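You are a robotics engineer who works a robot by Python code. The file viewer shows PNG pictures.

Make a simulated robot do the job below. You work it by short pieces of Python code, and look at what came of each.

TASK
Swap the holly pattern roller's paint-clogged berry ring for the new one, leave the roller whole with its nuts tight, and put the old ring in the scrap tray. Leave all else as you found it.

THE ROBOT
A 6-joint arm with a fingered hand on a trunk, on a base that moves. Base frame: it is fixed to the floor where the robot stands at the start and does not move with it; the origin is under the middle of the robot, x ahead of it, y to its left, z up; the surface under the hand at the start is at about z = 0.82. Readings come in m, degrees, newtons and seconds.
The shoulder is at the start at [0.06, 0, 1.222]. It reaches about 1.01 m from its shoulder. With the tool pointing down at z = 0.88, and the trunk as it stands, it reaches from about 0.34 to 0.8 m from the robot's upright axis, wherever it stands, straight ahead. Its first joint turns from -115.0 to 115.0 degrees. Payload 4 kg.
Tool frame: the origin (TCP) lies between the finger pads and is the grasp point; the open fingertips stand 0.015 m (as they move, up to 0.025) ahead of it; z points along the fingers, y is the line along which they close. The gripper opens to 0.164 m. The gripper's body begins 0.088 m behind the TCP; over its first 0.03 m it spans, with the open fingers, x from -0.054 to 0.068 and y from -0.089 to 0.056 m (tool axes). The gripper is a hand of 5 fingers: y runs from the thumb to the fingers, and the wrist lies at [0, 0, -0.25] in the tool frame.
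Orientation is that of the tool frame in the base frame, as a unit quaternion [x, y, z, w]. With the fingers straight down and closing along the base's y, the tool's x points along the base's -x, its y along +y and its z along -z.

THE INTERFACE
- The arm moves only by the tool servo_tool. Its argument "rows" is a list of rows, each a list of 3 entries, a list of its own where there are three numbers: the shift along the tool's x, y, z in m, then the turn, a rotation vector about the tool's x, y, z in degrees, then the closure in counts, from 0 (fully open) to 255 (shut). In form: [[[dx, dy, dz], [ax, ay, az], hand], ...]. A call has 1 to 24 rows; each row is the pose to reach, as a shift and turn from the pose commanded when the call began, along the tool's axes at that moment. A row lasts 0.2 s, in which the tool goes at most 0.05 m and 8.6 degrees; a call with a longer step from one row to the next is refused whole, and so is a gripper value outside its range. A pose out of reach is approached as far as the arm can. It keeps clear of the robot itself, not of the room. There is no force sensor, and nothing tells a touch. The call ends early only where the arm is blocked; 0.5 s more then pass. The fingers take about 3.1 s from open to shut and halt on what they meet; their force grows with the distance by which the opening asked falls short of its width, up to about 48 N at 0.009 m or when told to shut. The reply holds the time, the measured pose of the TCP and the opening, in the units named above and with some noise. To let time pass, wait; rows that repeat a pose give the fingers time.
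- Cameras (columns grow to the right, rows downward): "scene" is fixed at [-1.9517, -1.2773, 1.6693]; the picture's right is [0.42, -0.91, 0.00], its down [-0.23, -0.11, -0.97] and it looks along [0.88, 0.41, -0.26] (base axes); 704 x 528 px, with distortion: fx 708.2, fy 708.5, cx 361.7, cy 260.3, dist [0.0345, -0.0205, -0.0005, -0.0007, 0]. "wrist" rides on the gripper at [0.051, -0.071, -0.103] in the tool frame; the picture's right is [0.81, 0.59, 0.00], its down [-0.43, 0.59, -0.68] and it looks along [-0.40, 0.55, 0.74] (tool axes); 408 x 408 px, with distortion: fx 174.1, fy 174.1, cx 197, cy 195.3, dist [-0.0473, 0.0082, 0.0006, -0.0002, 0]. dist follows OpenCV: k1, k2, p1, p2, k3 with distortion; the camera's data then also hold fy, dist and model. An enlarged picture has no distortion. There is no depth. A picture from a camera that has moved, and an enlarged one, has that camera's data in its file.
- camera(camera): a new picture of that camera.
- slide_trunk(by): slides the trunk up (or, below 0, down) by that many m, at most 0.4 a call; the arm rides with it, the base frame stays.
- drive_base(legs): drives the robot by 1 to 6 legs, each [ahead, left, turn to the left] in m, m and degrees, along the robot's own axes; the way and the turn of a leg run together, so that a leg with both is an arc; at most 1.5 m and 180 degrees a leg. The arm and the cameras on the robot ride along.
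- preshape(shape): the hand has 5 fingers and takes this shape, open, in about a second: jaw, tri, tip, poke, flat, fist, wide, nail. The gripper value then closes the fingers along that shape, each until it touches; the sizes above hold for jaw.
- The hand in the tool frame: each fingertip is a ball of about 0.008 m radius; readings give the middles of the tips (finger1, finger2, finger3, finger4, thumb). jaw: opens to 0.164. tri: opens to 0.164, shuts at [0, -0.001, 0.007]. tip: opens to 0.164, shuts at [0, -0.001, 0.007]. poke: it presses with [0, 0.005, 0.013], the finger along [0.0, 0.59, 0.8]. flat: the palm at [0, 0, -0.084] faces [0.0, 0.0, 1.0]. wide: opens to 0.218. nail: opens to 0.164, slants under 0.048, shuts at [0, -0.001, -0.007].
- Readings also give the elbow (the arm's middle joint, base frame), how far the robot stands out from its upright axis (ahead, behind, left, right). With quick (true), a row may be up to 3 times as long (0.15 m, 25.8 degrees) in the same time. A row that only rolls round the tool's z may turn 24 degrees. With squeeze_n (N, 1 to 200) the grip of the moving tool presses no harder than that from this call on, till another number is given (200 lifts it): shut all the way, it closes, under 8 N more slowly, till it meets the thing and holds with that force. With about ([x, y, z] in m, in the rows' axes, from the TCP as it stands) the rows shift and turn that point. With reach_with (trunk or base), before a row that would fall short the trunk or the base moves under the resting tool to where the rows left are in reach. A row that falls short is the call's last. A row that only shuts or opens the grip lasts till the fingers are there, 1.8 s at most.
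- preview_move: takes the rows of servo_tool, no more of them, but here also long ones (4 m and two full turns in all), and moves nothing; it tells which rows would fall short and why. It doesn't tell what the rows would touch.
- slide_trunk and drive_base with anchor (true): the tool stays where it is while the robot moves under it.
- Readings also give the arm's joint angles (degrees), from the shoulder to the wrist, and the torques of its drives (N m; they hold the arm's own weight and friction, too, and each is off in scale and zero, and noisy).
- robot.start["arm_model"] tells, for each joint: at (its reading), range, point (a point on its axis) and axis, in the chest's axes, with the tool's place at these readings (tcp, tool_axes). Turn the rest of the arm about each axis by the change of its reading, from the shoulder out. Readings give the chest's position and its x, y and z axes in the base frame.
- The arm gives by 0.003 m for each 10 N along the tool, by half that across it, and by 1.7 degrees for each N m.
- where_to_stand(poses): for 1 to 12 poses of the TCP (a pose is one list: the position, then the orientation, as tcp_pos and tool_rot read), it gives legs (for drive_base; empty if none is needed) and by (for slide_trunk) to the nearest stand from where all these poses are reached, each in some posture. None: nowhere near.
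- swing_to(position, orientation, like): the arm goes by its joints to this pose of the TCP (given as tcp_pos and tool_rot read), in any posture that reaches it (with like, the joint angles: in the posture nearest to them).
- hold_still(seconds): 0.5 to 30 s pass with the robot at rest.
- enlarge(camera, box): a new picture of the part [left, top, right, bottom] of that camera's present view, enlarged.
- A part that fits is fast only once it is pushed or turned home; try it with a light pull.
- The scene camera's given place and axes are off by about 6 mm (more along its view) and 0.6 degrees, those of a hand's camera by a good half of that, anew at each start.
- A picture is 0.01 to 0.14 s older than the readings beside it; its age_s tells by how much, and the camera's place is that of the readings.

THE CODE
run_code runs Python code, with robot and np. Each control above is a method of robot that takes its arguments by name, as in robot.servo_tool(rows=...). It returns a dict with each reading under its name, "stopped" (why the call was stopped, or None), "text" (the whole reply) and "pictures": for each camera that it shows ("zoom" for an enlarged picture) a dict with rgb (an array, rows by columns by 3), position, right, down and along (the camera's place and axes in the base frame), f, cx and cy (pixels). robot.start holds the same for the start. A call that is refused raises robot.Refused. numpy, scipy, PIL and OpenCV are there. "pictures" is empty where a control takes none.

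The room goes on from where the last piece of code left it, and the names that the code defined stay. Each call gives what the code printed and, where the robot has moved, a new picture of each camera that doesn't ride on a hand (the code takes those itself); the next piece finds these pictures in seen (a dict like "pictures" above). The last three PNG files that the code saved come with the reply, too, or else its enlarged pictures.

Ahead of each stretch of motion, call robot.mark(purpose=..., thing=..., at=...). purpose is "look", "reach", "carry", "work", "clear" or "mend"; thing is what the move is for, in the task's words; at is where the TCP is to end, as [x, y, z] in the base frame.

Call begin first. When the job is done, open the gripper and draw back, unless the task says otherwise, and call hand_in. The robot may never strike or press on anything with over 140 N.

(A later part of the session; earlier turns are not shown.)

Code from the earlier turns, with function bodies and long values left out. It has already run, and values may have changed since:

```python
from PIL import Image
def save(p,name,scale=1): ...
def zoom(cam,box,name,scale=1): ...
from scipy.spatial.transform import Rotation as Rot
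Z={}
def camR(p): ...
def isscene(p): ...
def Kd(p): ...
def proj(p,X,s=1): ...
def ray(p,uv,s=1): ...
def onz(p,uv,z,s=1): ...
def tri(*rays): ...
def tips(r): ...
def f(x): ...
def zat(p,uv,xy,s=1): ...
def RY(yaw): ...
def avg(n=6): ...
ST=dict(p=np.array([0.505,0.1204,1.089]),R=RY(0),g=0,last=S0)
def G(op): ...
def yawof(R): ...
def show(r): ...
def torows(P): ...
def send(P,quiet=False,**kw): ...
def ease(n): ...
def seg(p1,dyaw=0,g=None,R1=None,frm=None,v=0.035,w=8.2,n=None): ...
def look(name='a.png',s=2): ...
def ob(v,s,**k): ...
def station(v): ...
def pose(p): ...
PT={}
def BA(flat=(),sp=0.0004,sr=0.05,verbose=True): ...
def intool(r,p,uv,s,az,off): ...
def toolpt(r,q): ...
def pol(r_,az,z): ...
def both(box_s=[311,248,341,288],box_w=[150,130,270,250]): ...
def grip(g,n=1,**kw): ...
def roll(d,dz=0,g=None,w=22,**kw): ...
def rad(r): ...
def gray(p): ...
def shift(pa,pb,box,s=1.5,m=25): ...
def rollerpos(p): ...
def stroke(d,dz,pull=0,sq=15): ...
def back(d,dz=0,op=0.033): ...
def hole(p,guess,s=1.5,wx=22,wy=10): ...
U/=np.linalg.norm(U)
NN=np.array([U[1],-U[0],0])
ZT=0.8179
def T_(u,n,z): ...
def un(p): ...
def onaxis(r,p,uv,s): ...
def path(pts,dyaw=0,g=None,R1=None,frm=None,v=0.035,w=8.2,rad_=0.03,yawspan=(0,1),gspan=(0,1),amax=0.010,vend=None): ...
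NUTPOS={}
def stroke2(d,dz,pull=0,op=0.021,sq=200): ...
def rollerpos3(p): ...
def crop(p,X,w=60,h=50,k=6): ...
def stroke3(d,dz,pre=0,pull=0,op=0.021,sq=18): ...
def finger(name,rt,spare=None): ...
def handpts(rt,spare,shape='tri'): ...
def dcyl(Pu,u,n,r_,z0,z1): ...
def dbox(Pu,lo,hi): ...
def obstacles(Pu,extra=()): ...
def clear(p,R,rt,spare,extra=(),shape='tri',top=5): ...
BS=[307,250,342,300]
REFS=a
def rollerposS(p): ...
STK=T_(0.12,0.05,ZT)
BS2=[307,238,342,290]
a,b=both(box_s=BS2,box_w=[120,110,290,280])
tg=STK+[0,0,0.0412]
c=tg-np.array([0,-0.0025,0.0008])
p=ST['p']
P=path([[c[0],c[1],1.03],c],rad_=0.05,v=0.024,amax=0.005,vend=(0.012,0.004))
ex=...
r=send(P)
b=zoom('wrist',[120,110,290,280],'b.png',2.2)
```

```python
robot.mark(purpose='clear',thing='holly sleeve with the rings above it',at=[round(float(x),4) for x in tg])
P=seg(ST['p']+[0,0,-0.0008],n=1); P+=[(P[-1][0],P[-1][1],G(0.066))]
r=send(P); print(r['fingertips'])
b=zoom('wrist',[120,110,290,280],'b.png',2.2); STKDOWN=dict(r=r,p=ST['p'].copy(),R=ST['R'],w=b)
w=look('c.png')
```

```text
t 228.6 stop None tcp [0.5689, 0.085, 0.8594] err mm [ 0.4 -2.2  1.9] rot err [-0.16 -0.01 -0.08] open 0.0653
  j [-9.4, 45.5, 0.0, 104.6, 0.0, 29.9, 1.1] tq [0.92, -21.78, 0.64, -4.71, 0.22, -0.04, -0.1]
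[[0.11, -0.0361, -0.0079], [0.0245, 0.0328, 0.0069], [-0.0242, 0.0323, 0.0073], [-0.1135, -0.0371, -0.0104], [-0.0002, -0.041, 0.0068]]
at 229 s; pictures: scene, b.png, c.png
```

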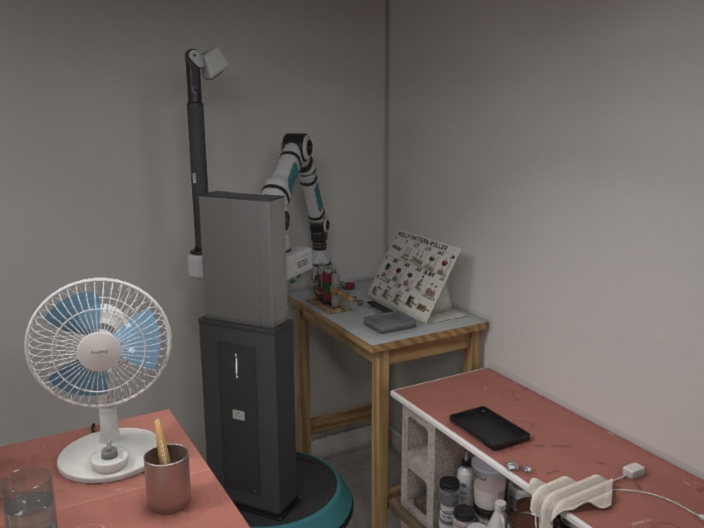

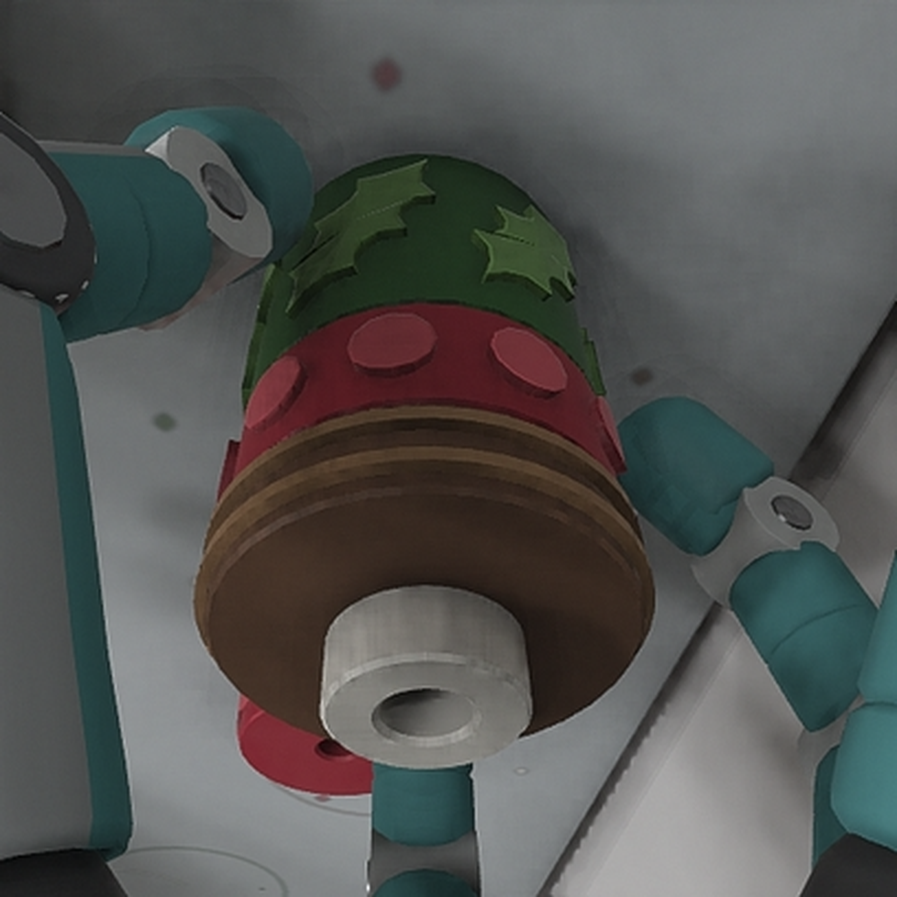

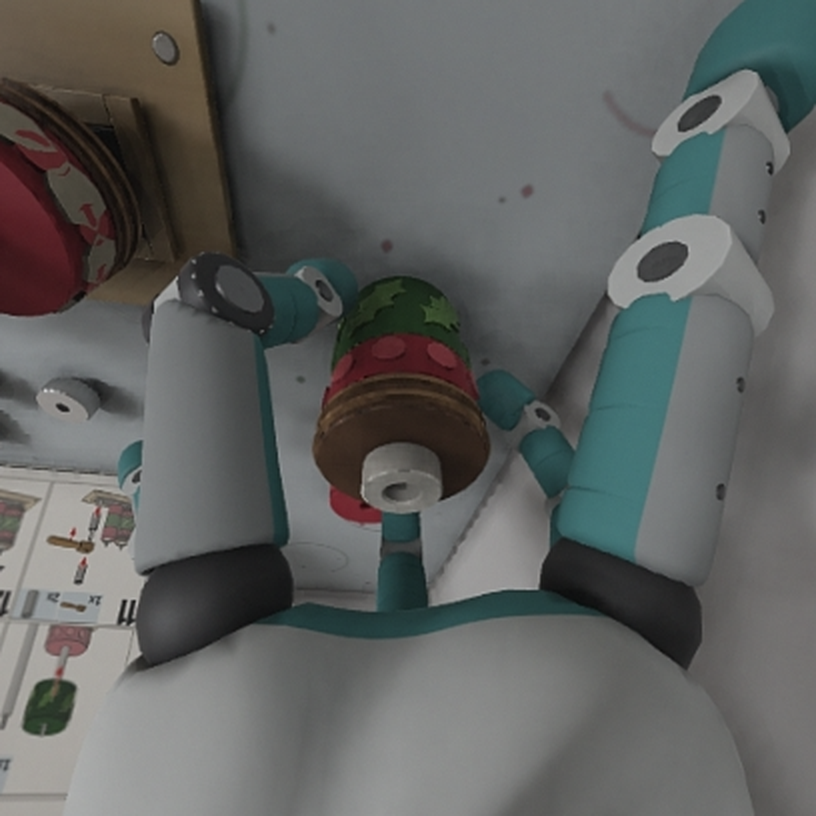

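```python
Xs=onz(b,(427,715),0.9075,2.2); print('stack top',un(Xs),un(STKDOWN['r']['tcp_pos']))
SU=un(STKDOWN['r']['tcp_pos'])
EX=[('stack',lambda Pu:dcyl(Pu,SU[0],SU[1],0.027,0.81,0.897)),('stacksp',lambda Pu:dcyl(Pu,SU[0],SU[1],0.012,0.81,0.908)),
    ('new',lambda Pu:dcyl(Pu,*un(PT['new'])[:2],0.027,0.81,0.839))]+[('nut%d'%k,(lambda Pu,k=k:dcyl(Pu,*un(NUTPOS[k])[:2],0.013,0.81,0.835))) for k in (1,2,3)]
OLD=[('old',lambda Pu:dcyl(Pu,0,0,0.027,0.853,0.873))]
_hp=handpts
def handpts(rt,spare,shape='tri'):
    out=_hp(rt,spare,shape)
    out['palm']=(np.array([pol(r_,az,z) for z in (-0.091,-0.1,-0.115) for az in range(0,360,3) for r_ in (0,0.012,0.024,0.034,0.044,0.053)]),0.003)
    return out
def lean(alpha,phi):
    a_,f_=np.radians(alpha),np.radians(phi); L=np.cos(a_)*U+np.sin(a_)*NN; ez=np.array([0,0,1.])
    z=-ez*np.cos(f_)-L*np.sin(f_); y=-(L*np.cos(f_)-ez*np.sin(f_)); x=np.cross(y,z)
    return Rot.from_matrix(np.stack([x,y,z],1)),L
def pinchpose(alpha,phi,d,z0):
    R,L=lean(alpha,phi); return T_(0,0,z0)-R.apply([0,d,0.0065]),R
for al in (-8,-4,0,4):
    p,R=pinchpose(al,13,0.043,0.865)
    print(al,un(p),yawof(R),clear(p,R,0.068,'spread',EX+OLD),clear(p,R,0.053,'relaxed',EX,top=6),sep='\n   ')
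p,R=pinchpose(-3,13,0.043,0.865)
print(robot.preview_move(rows=torows([(p+[0,0,0.15],R,ST['g']),(p,R,ST['g'])]))['text'])
```

```text
stack top [0.12   0.0488 0.9075] [0.1205 0.0501 0.8594]
-8
   [ 0.0429 -0.006   0.8617]
   152.43239287505494
   [(-0.3, 'f1', 'stack'), (4.2, 'palm', 'rod'), (4.5, 'f2', 'old'), (4.5, 'f3', 'old'), (6.2, 'palm', 'stud')]
   [(0.0, 'f1', 'stack'), (2.2, 'f2', 'brown'), (2.2, 'f3', 'brown'), (4.2, 'palm', 'rod'), (6.2, 'palm', 'stud'), (14.2, 'f1', 'stacksp')]
-4
   [ 0.0433 -0.003   0.8617]
   148.43239287505494
   [(4.2, 'palm', 'rod'), (4.5, 'f2', 'old'), (4.5, 'f3', 'old'), (6.2, 'palm', 'stud'), (6.8, 'f1', 'stack')]
   [(2.2, 'f2', 'brown'), (2.2, 'f3', 'brown'), (4.2, 'palm', 'rod'), (5.9, 'f1', 'stack'), (6.2, 'palm', 'stud'), (14.8, 'th', 'table')]
0
   [0.0434 0.     0.8617]
   144.43239287505494
   [(4.2, 'palm', 'rod'), (4.5, 'f2', 'old'), (4.5, 'f3', 'old'), (6.2, 'palm', 'stud'), (10.6, 'f2', 'brown')]
   [(2.2, 'f2', 'brown'), (2.2, 'f3', 'brown'), (4.2, 'palm', 'rod'), (6.2, 'palm', 'stud'), (12.0, 'f1', 'stack'), (12.9, 'th', 'stack')]
4
   [0.0433 0.003  0.8617]
   140.43239287505492
   [(4.2, 'palm', 'rod'), (4.5, 'f2', 'old'), (4.5, 'f3', 'old'), (4.5, 'th', 'stack'), (6.2, 'palm', 'stud')]
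   [(2.2, 'f2', 'brown'), (2.2, 'f3', 'brown'), (4.2, 'palm', 'rod'), (4.6, 'th', 'stack'), (6.2, 'palm', 'stud'), (14.8, 'th', 'table')]
every row is in reach
fingertips at the last pose, as now bent (base frame): [[0.594, 0.022, 0.863], [0.483, 0.009, 0.864], [0.443, 0.035, 0.864], [0.407, 0.144, 0.866], [0.502, 0.083, 0.848]]
at 229 s; pictures: scene
```

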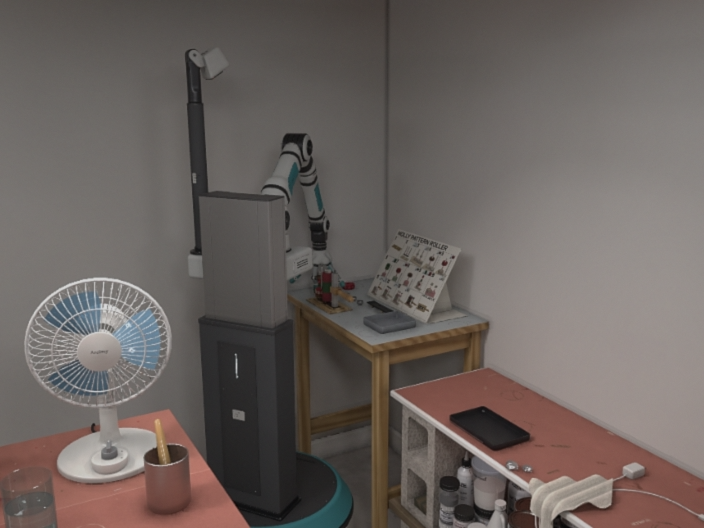

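```python
pP,RP=pinchpose(-1,13,0.043,0.866); _,LP=lean(-1,13)
robot.mark(purpose='reach',thing='paint-clogged berry ring',at=[round(float(x),4) for x in pP])
OFF=np.array([-0.0003,-0.0022,0.0019]); c=pP-OFF; p=ST['p']
P=path([[p[0],p[1],1.02],[c[0],c[1],1.05],[c[0],c[1],0.975]],R1=RP,yawspan=(0.58,0.87),g=G(0.12),gspan=(0.5,0.8),rad_=0.04)
def chk(P,extra,sp='spread',shape='tri'):
    return sorted((clear(q+OFF,R,0.008+0.082*(1-g/255),sp,extra,shape,top=1)[0],i) for i,(q,R,g) in enumerate(P))[:5]
print(len(P),chk(P,EX+OLD))
for q,R,g in P[::3]: print(un(q),round(yawof(R)),round(g))
```

```text
30 [((3.2, 'f3', 'stack'), 0), ((3.2, 'f3', 'stack'), 1), ((4.6, 'f3', 'stack'), 2), ((14.1, 'f1', 'wall'), 14), ((15.3, 'f1', 'wall'), 13)]
[0.122  0.0485 0.8645] -82 152
[0.122  0.0485 0.9429] -82 152
[0.1114 0.0416 1.0169] -82 143
[0.0995 0.0337 1.0277] -88 126
[0.0869 0.0255 1.0337] -112 111
[0.0739 0.017  1.0386] -137 96
[0.0605 0.0082 1.0404] -162 81
[0.0492 0.0008 1.0325] 174 68
[ 0.0455 -0.0017  1.0171] 149 68
[ 0.0453 -0.0018  0.9973] 145 68
at 229 s; pictures: none, as the robot has not moved
```

```python
r=send(P); print(r['fingertips'])
a=zoom('scene',[295,235,350,305],'a.png',1.5); b=zoom('wrist',[130,90,300,260],'b.png',2.2); w=look('c.png'); Z['s6']=a; Z['w6']=b; ST6=r
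```

```text
t 235.4 stop None tcp [0.4836, 0.0514, 0.9769] err mm [ 0.7 -2.7  1.9] rot err [-0.25 -0.1   0.17] open 0.1185
  j [-12.3, 26.1, 0.0, 117.1, -12.5, 46.9, 146.0] tq [0.67, -17.99, 0.72, -5.33, 0.08, 0.1, -0.09]
[[0.1124, -0.0357, -0.0095], [0.0401, 0.0552, 0.0066], [-0.0401, 0.0554, 0.006], [-0.1135, -0.0371, -0.0104], [-0.0001, -0.0676, 0.0057]]
at 235 s; pictures: scene, a.png, b.png, c.png
```

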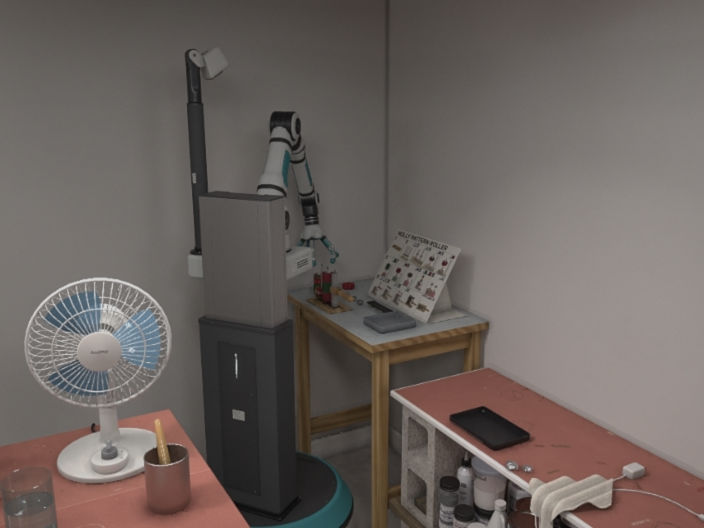

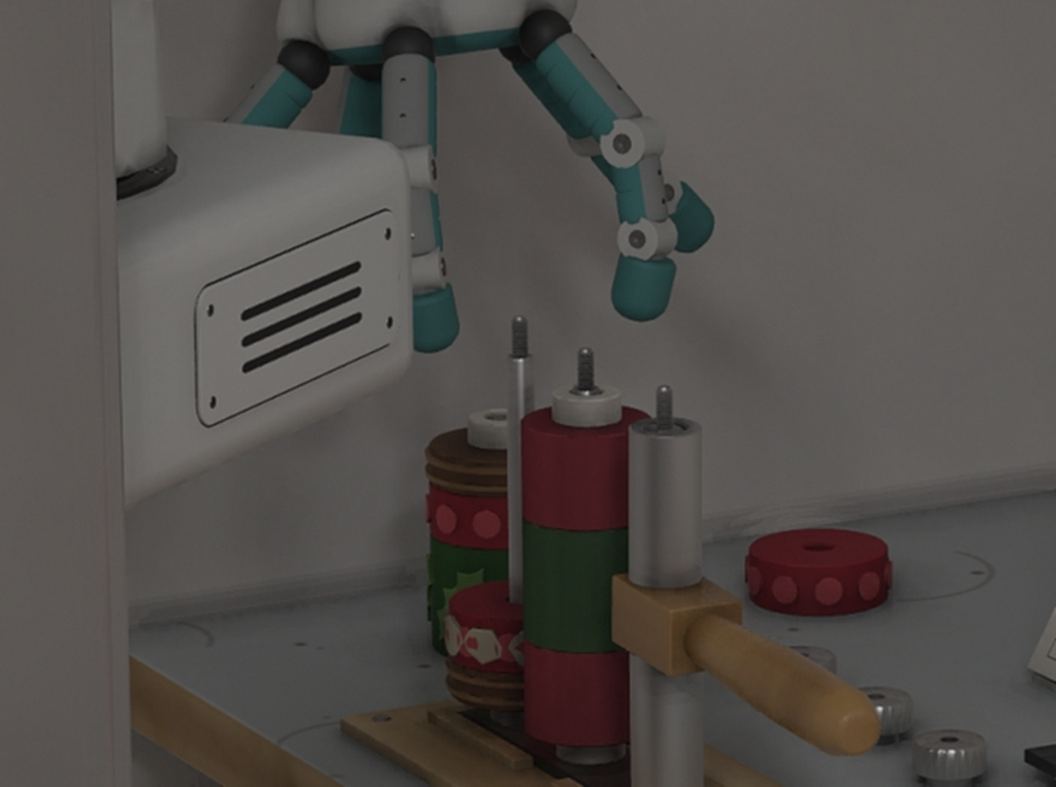

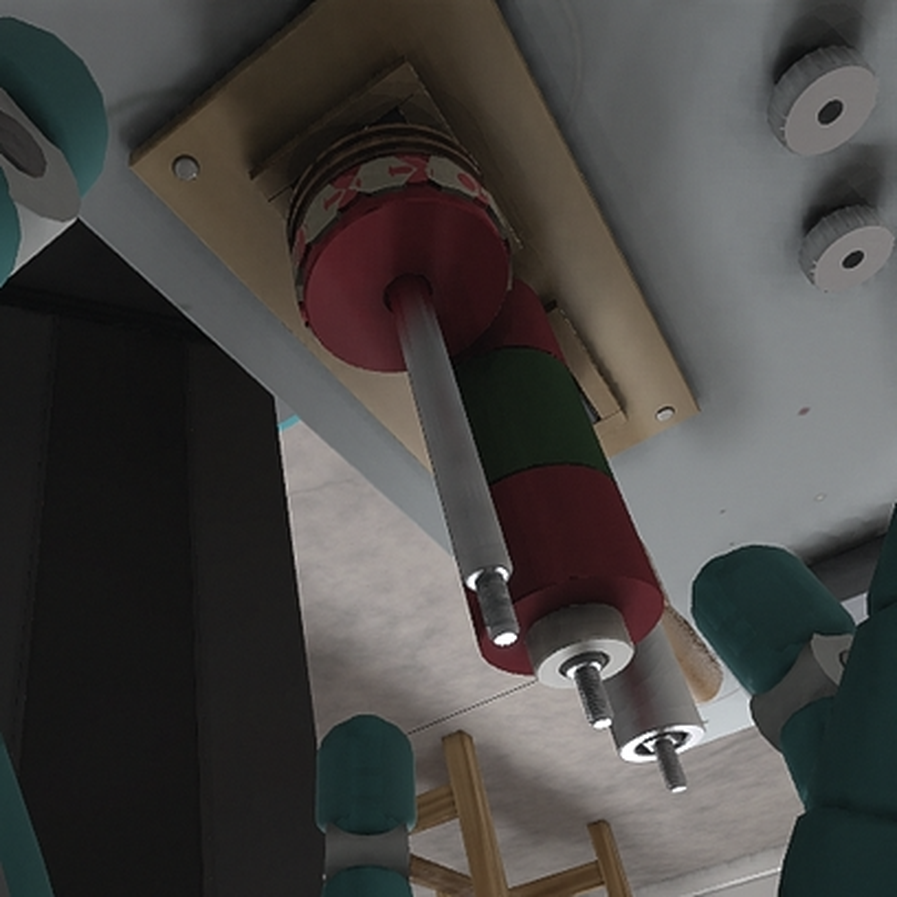

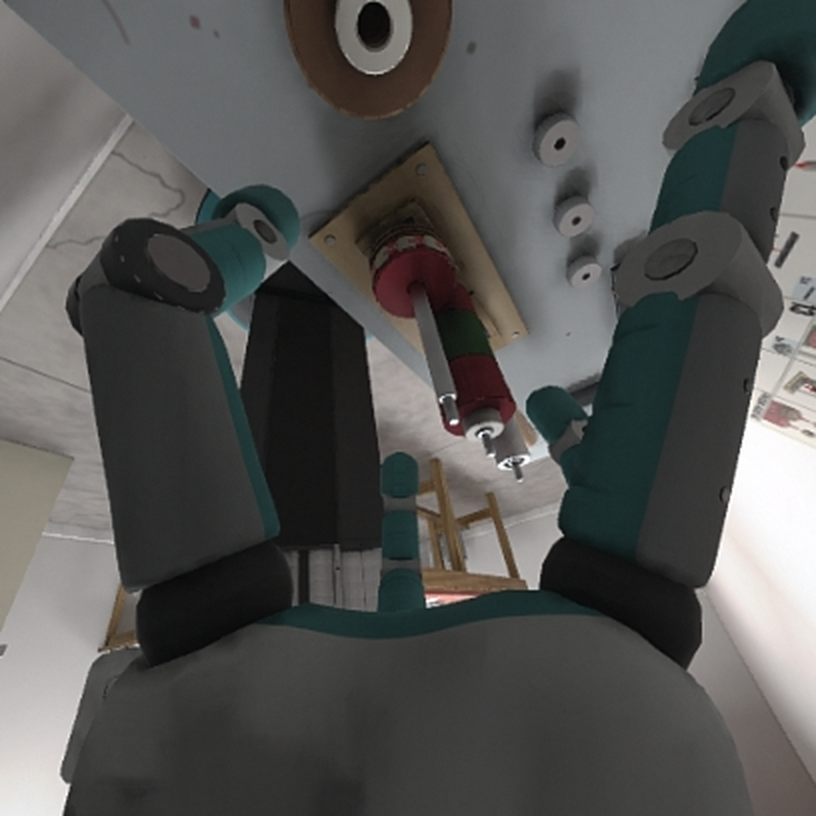

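```python
X_,e=tri(ray(Z['w6'],(506,638),2.2),ray(Z['s6'],(519,317),1.5)); print('stud',un(X_),e)
Rr=Rot.from_quat(r['tool_rot']); q=Rr.inv().apply(X_+[0,0,r['tcp_pos'][2]+0.0033-X_[2]]-np.array(r['tcp_pos'])); print('axle in tool',q)
print('ring top',un(onz(Z['w6'],(408,292),0.873,2.2)))
Z['topv']=zoom('wrist',[140,0,235,70],'c.png',2)
r=send(path([c],v=0.02,amax=0.006,vend=(0.03,0.01))); print(r['fingertips'])
BO=[303,262,338,312]
a=zoom('scene',BO,'a.png',1.5); b=zoom('wrist',[150,140,330,320],'b.png',2.2); REFO=a
```

```text
stud [0.0009 0.0004 0.977 ] [0.0003, 0.0003]
axle in tool [-0.0007  0.0422  0.0065]
ring top [0.0004 0.0005 0.873 ]
t 238.0 stop None tcp [0.4833, 0.0517, 0.8624] err mm [ 0.4 -2.4  1.6] rot err [-0.25 -0.09  0.28] open 0.1185
  j [-12.2, 41.4, 0.0, 114.4, -16.2, 34.6, 150.7] tq [1.15, -19.56, 0.9, -4.42, 0.23, 0.27, -0.14]
[[0.1124, -0.0357, -0.0095], [0.0401, 0.0552, 0.0066], [-0.0401, 0.0554, 0.006], [-0.1135, -0.0371, -0.0104], [-0.0001, -0.0676, 0.0057]]
at 238 s; pictures: scene, c.png, a.png, b.png
```

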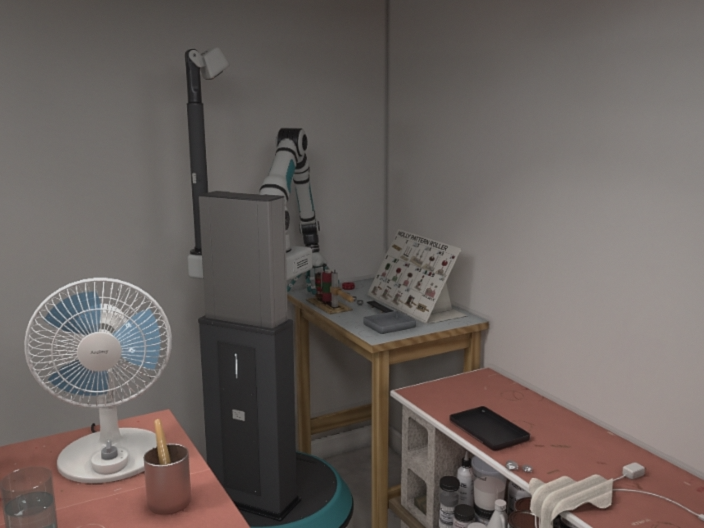

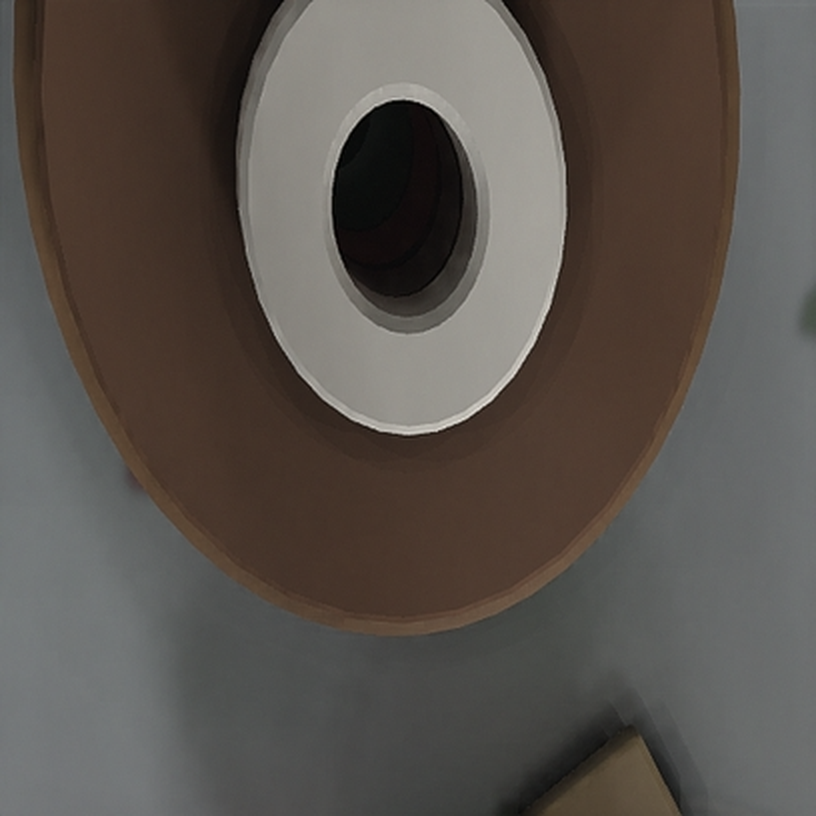

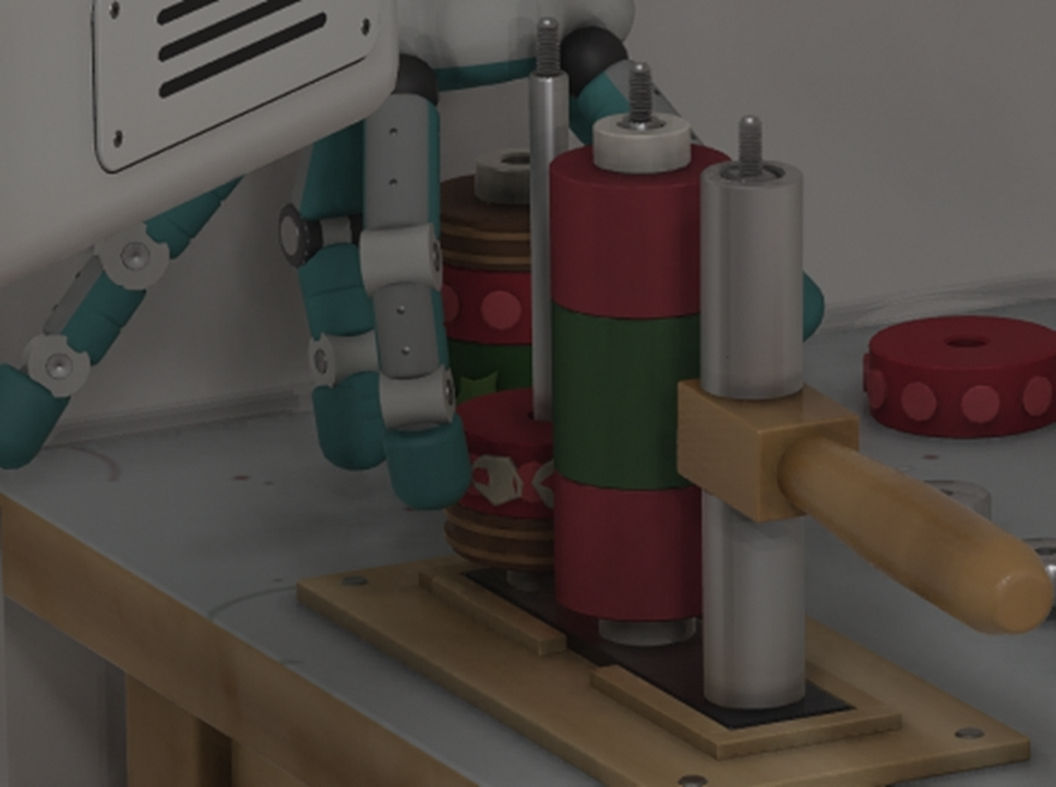

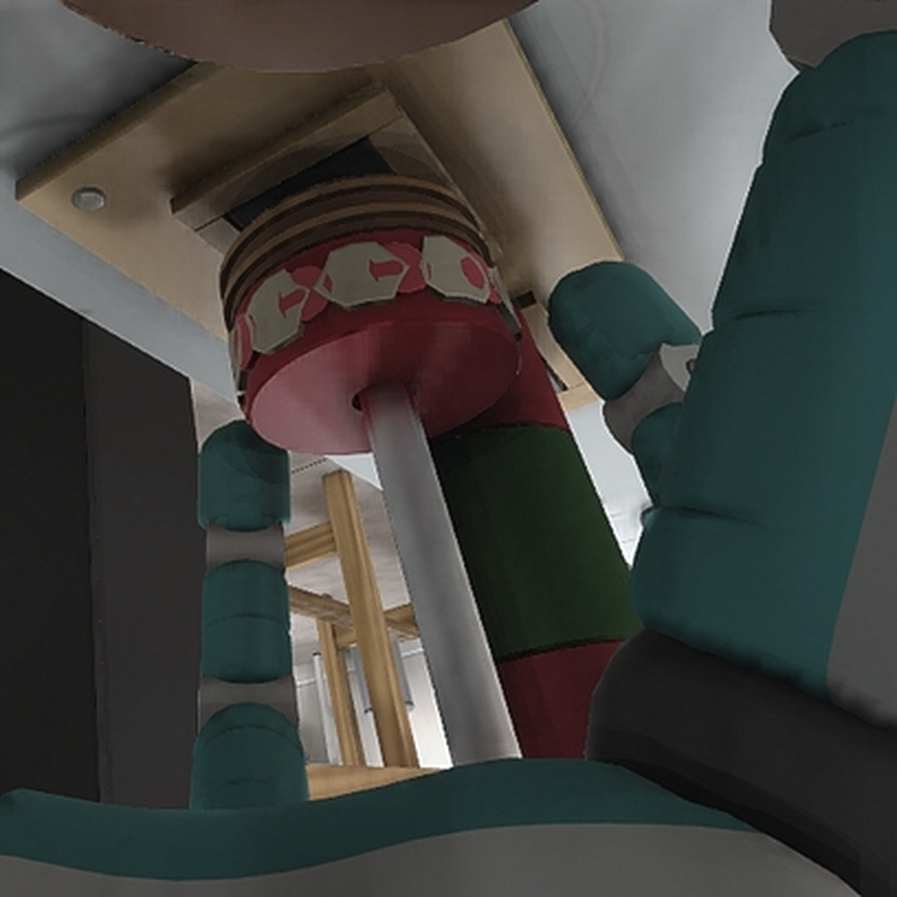

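```python
def rollerposO(p): return dict(stud=shift(REFO,p,(620,55,665,130),m=20),post=shift(REFO,p,(700,105,810,200),m=20),brown=shift(REFO,p,(470,520,555,600),m=20))
r=grip(G(0.086),squeeze_n=7); print(r['fingertips'])
a=zoom('scene',BO,'a.png',1.5); b=zoom('wrist',[150,140,330,320],'b.png',2.2); print(rollerposO(a))
```

```text
t 239.9 stop None tcp [0.4832, 0.0514, 0.8624] err mm [ 0.3 -2.7  1.6] rot err [-0.25 -0.09  0.28] open 0.0879
  j [-12.2, 41.5, 0.0, 114.4, -16.2, 34.6, 150.7] tq [-0.28, -20.33, 0.76, -4.59, 0.35, -0.12, -0.06]
[[0.105, -0.0341, -0.0045], [0.0321, 0.0426, 0.0072], [-0.0321, 0.042, 0.0065], [-0.1107, -0.0351, -0.0079], [0.0005, -0.0492, 0.0055]]
{'stud': array([-0.  , -0.02,  0.92]), 'post': array([0.02, 0.04, 1.  ]), 'brown': array([-0.4 ,  0.27,  0.95])}
at 240 s; pictures: scene, a.png, b.png
```

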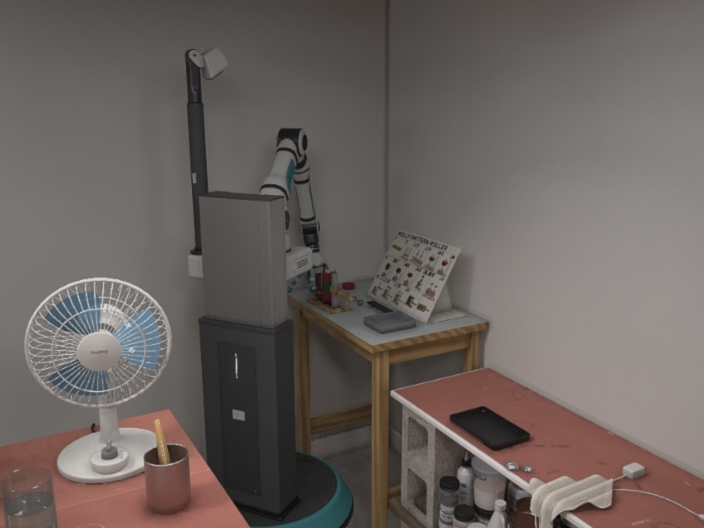

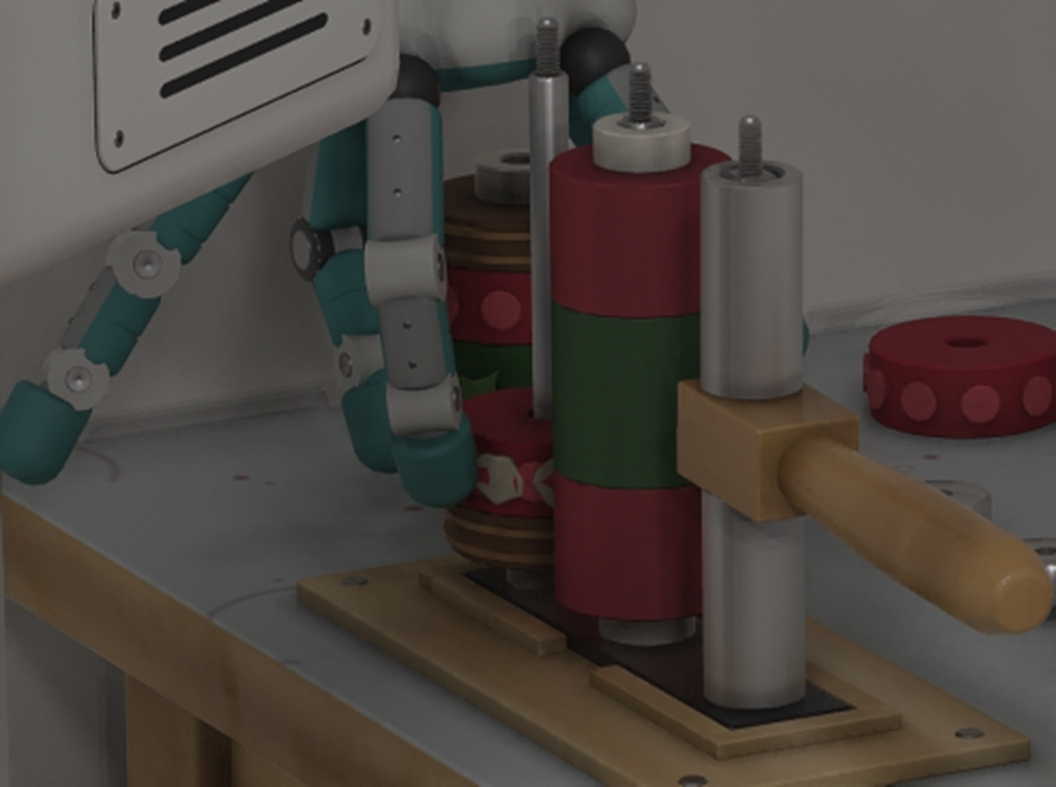

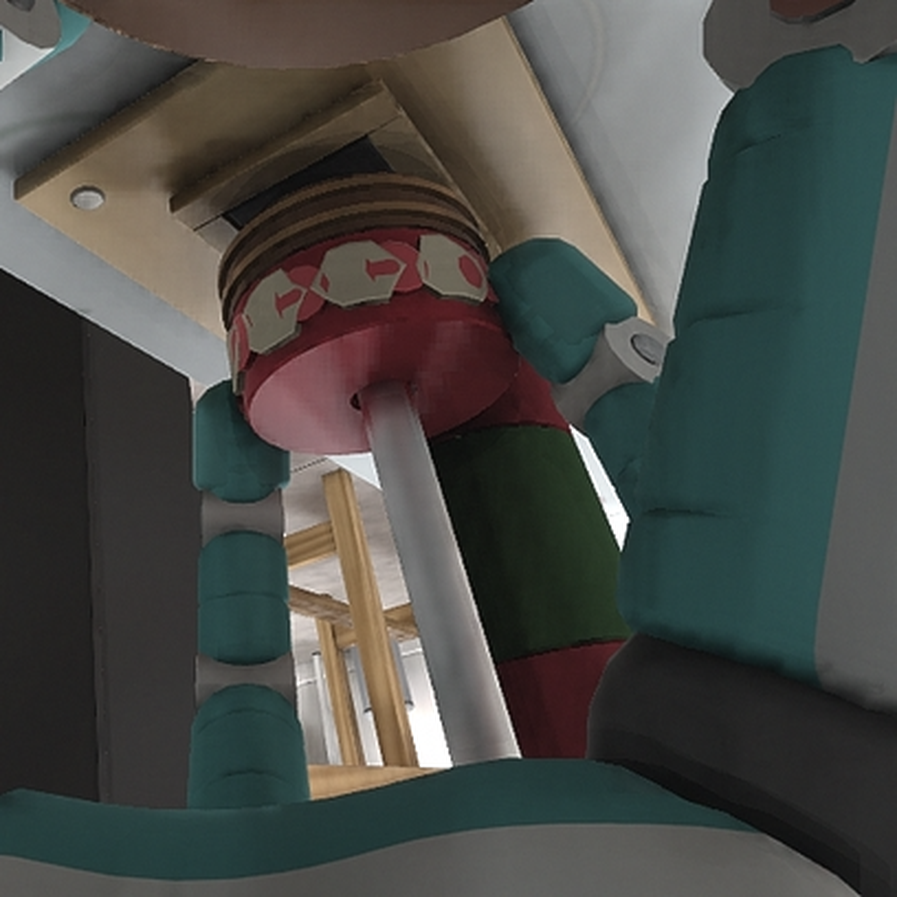

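```python
TRAY=T_(-0.374,0.084,ZT)
robot.mark(purpose='carry',thing='paint-clogged berry ring',at=[round(float(x),4) for x in TRAY+[0,0,0.02]])
r=send(seg(ST['p']+[0,0,0.025],n=5)); print(r['fingertips'])
a=zoom('scene',BO,'a.png',1.5); b=zoom('wrist',[150,140,330,320],'b.png',2.2); print(rollerposO(a))
```

```text
t 241.4 stop None tcp [0.4838, 0.0513, 0.8854] err mm [ 0.9 -2.8 -0.4] rot err [-0.04 -0.17  0.16] open 0.0867
  j [-12.1, 38.0, 0.0, 115.6, -15.2, 36.7, 149.5] tq [-0.08, -20.41, 0.76, -5.4, 0.37, 0.02, -0.05]
[[0.1102, -0.0352, -0.0076], [0.0307, 0.0417, 0.007], [-0.0308, 0.0414, 0.007], [-0.1136, -0.0367, -0.0114], [-0.0007, -0.0504, 0.0081]]
{'stud': array([0.04, 0.07, 0.75]), 'post': array([-0.02,  0.07,  0.97]), 'brown': array([-0.36,  0.33,  0.95])}
at 241 s; pictures: scene, a.png, b.png
```

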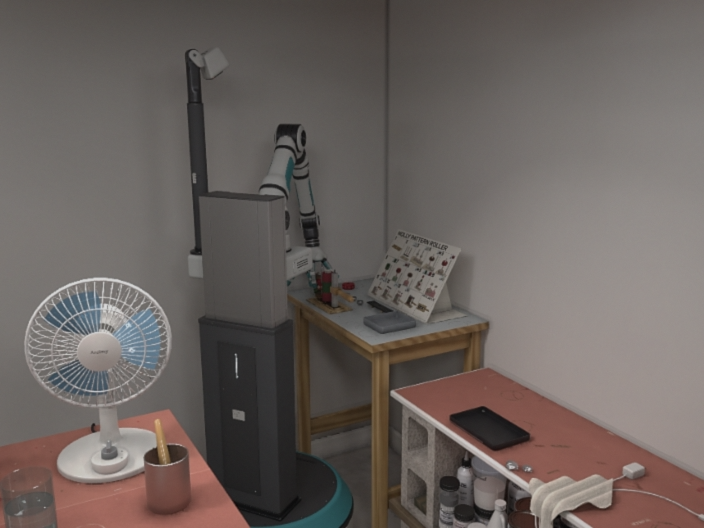

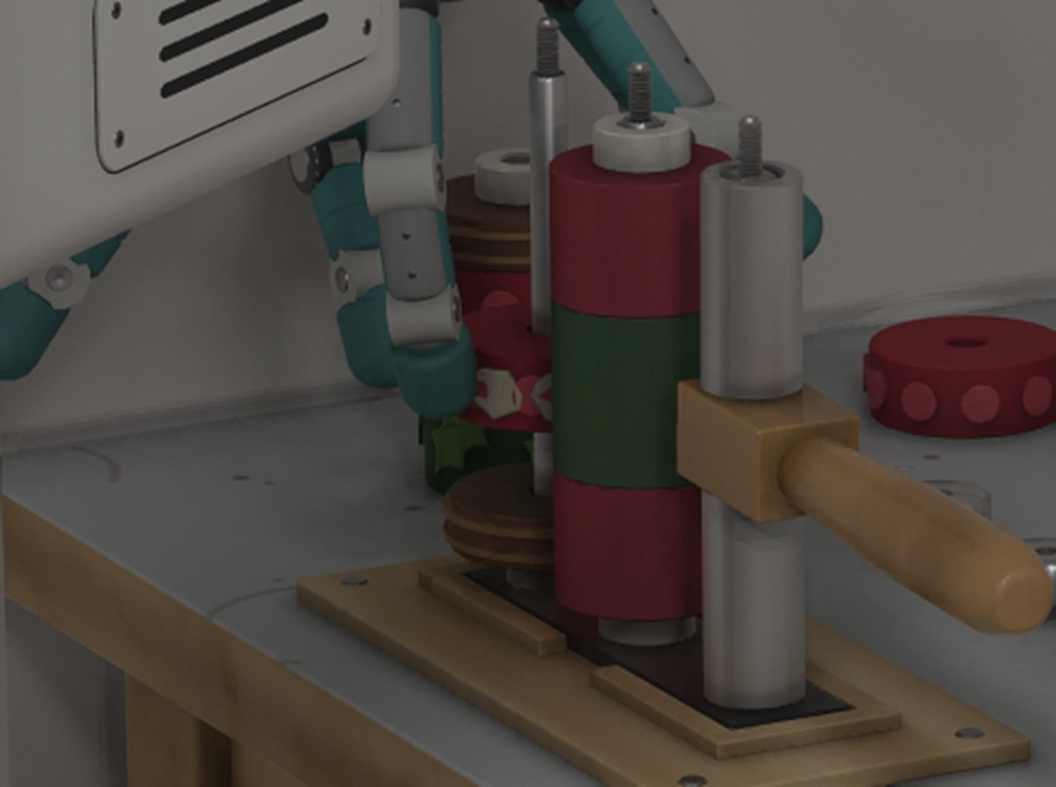

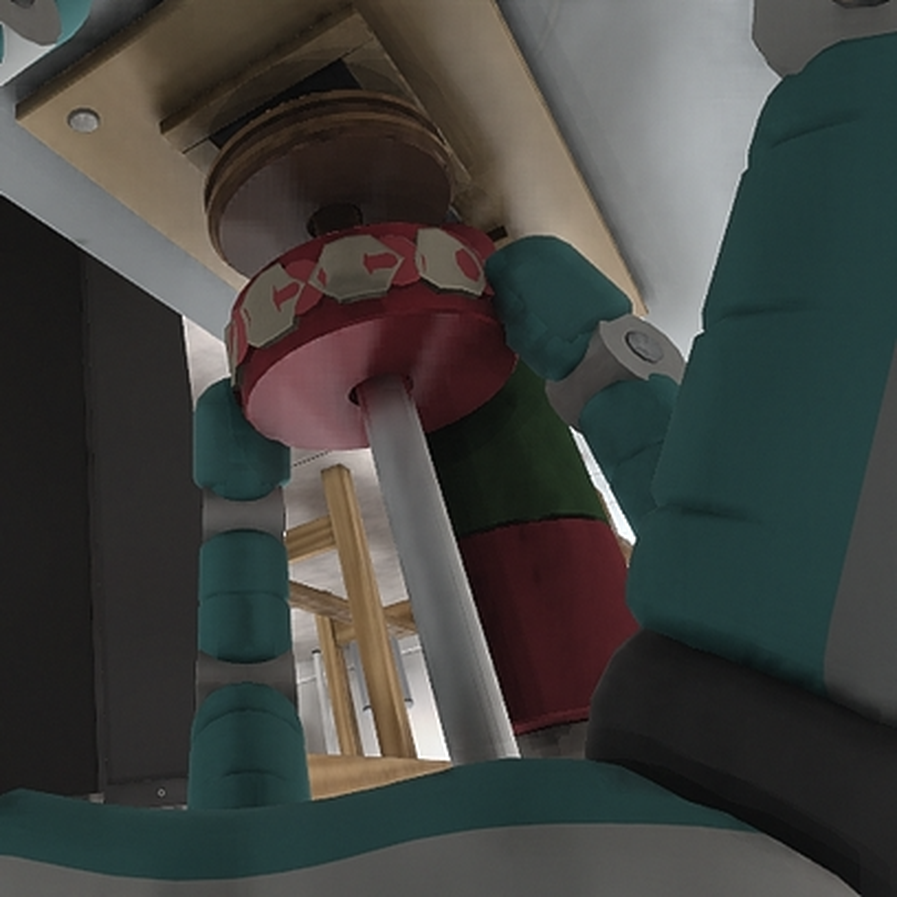

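```python
P=seg(ST['p']+[0,0,0.06]-LP*0.0012,n=7); P=[(q,R,G(0.080)) for q,R,g in P]
r=send(P,squeeze_n=9); print(r['fingertips'])
b0=b
a=zoom('scene',[303,245,338,295],'a.png',1.5); b=zoom('wrist',[150,140,330,320],'b.png',2.2)
```

```text
t 243.3 stop None tcp [0.4815, 0.051, 0.9479] err mm [-0.8 -2.1  2.1] rot err [-0.04 -0.17  0.16] open 0.0812
  j [-12.2, 29.6, 0.0, 117.3, -13.3, 43.2, 147.0] tq [0.78, -17.74, 0.78, -5.41, 0.18, 0.44, 0.01]
[[0.1139, -0.0368, -0.0115], [0.0317, 0.0404, 0.0069], [-0.0311, 0.0396, 0.0078], [-0.1136, -0.0367, -0.0114], [-0.0003, -0.048, 0.0073]]
at 243 s; pictures: scene, a.png, b.png
```

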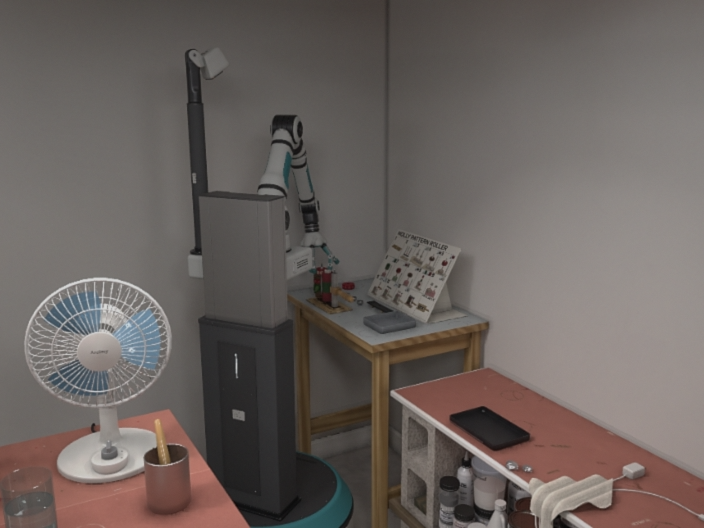

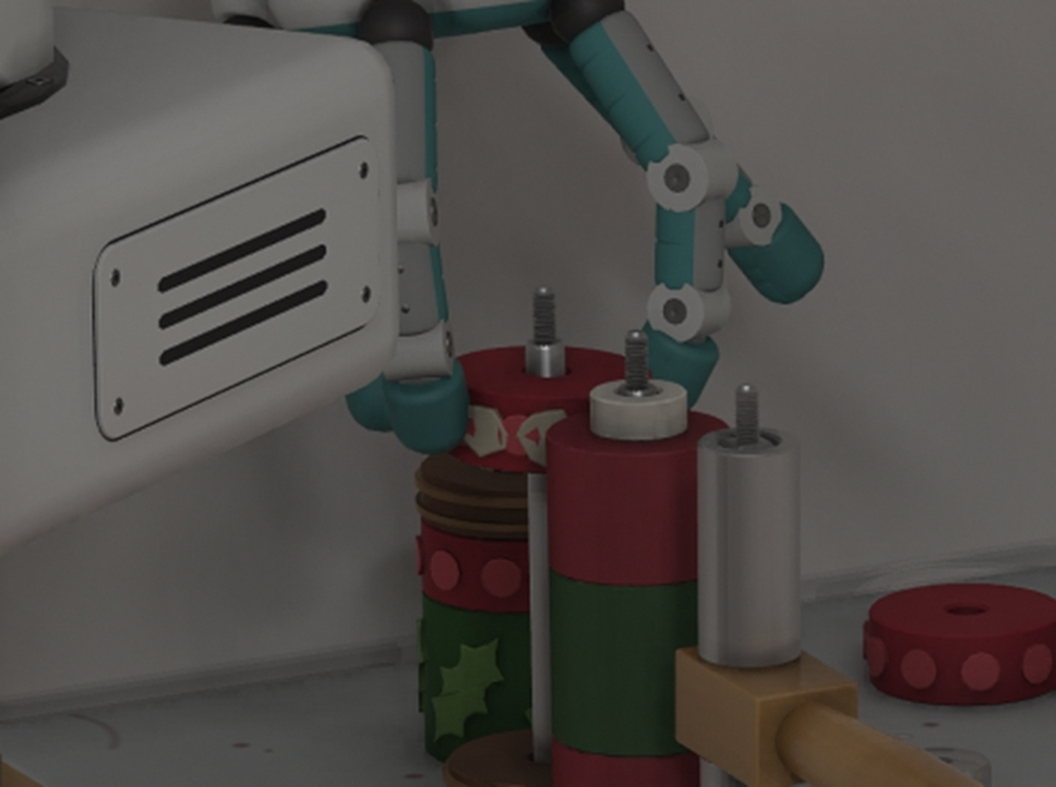

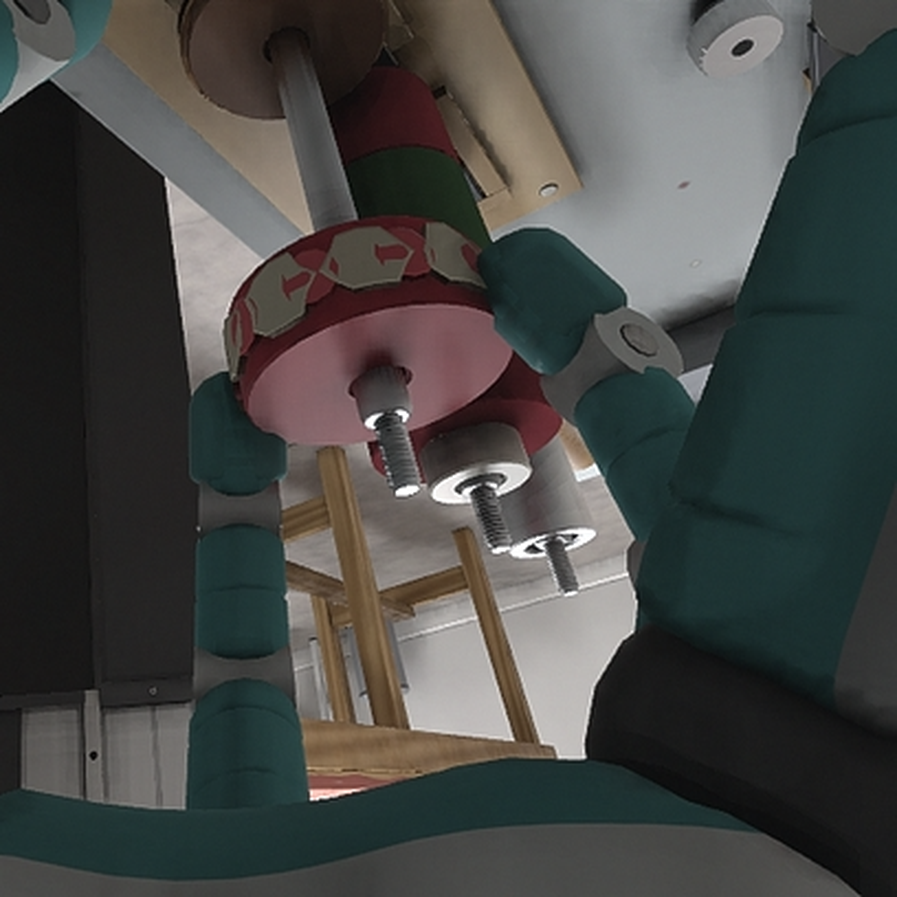

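```python
zoom('scene',[355,300,425,345],'a.png',1.5); zoom('scene',[435,390,555,480],'b.png',1.5); w=look('c.png')
```

```text
at 243 s; pictures: a.png, b.png, c.png
```

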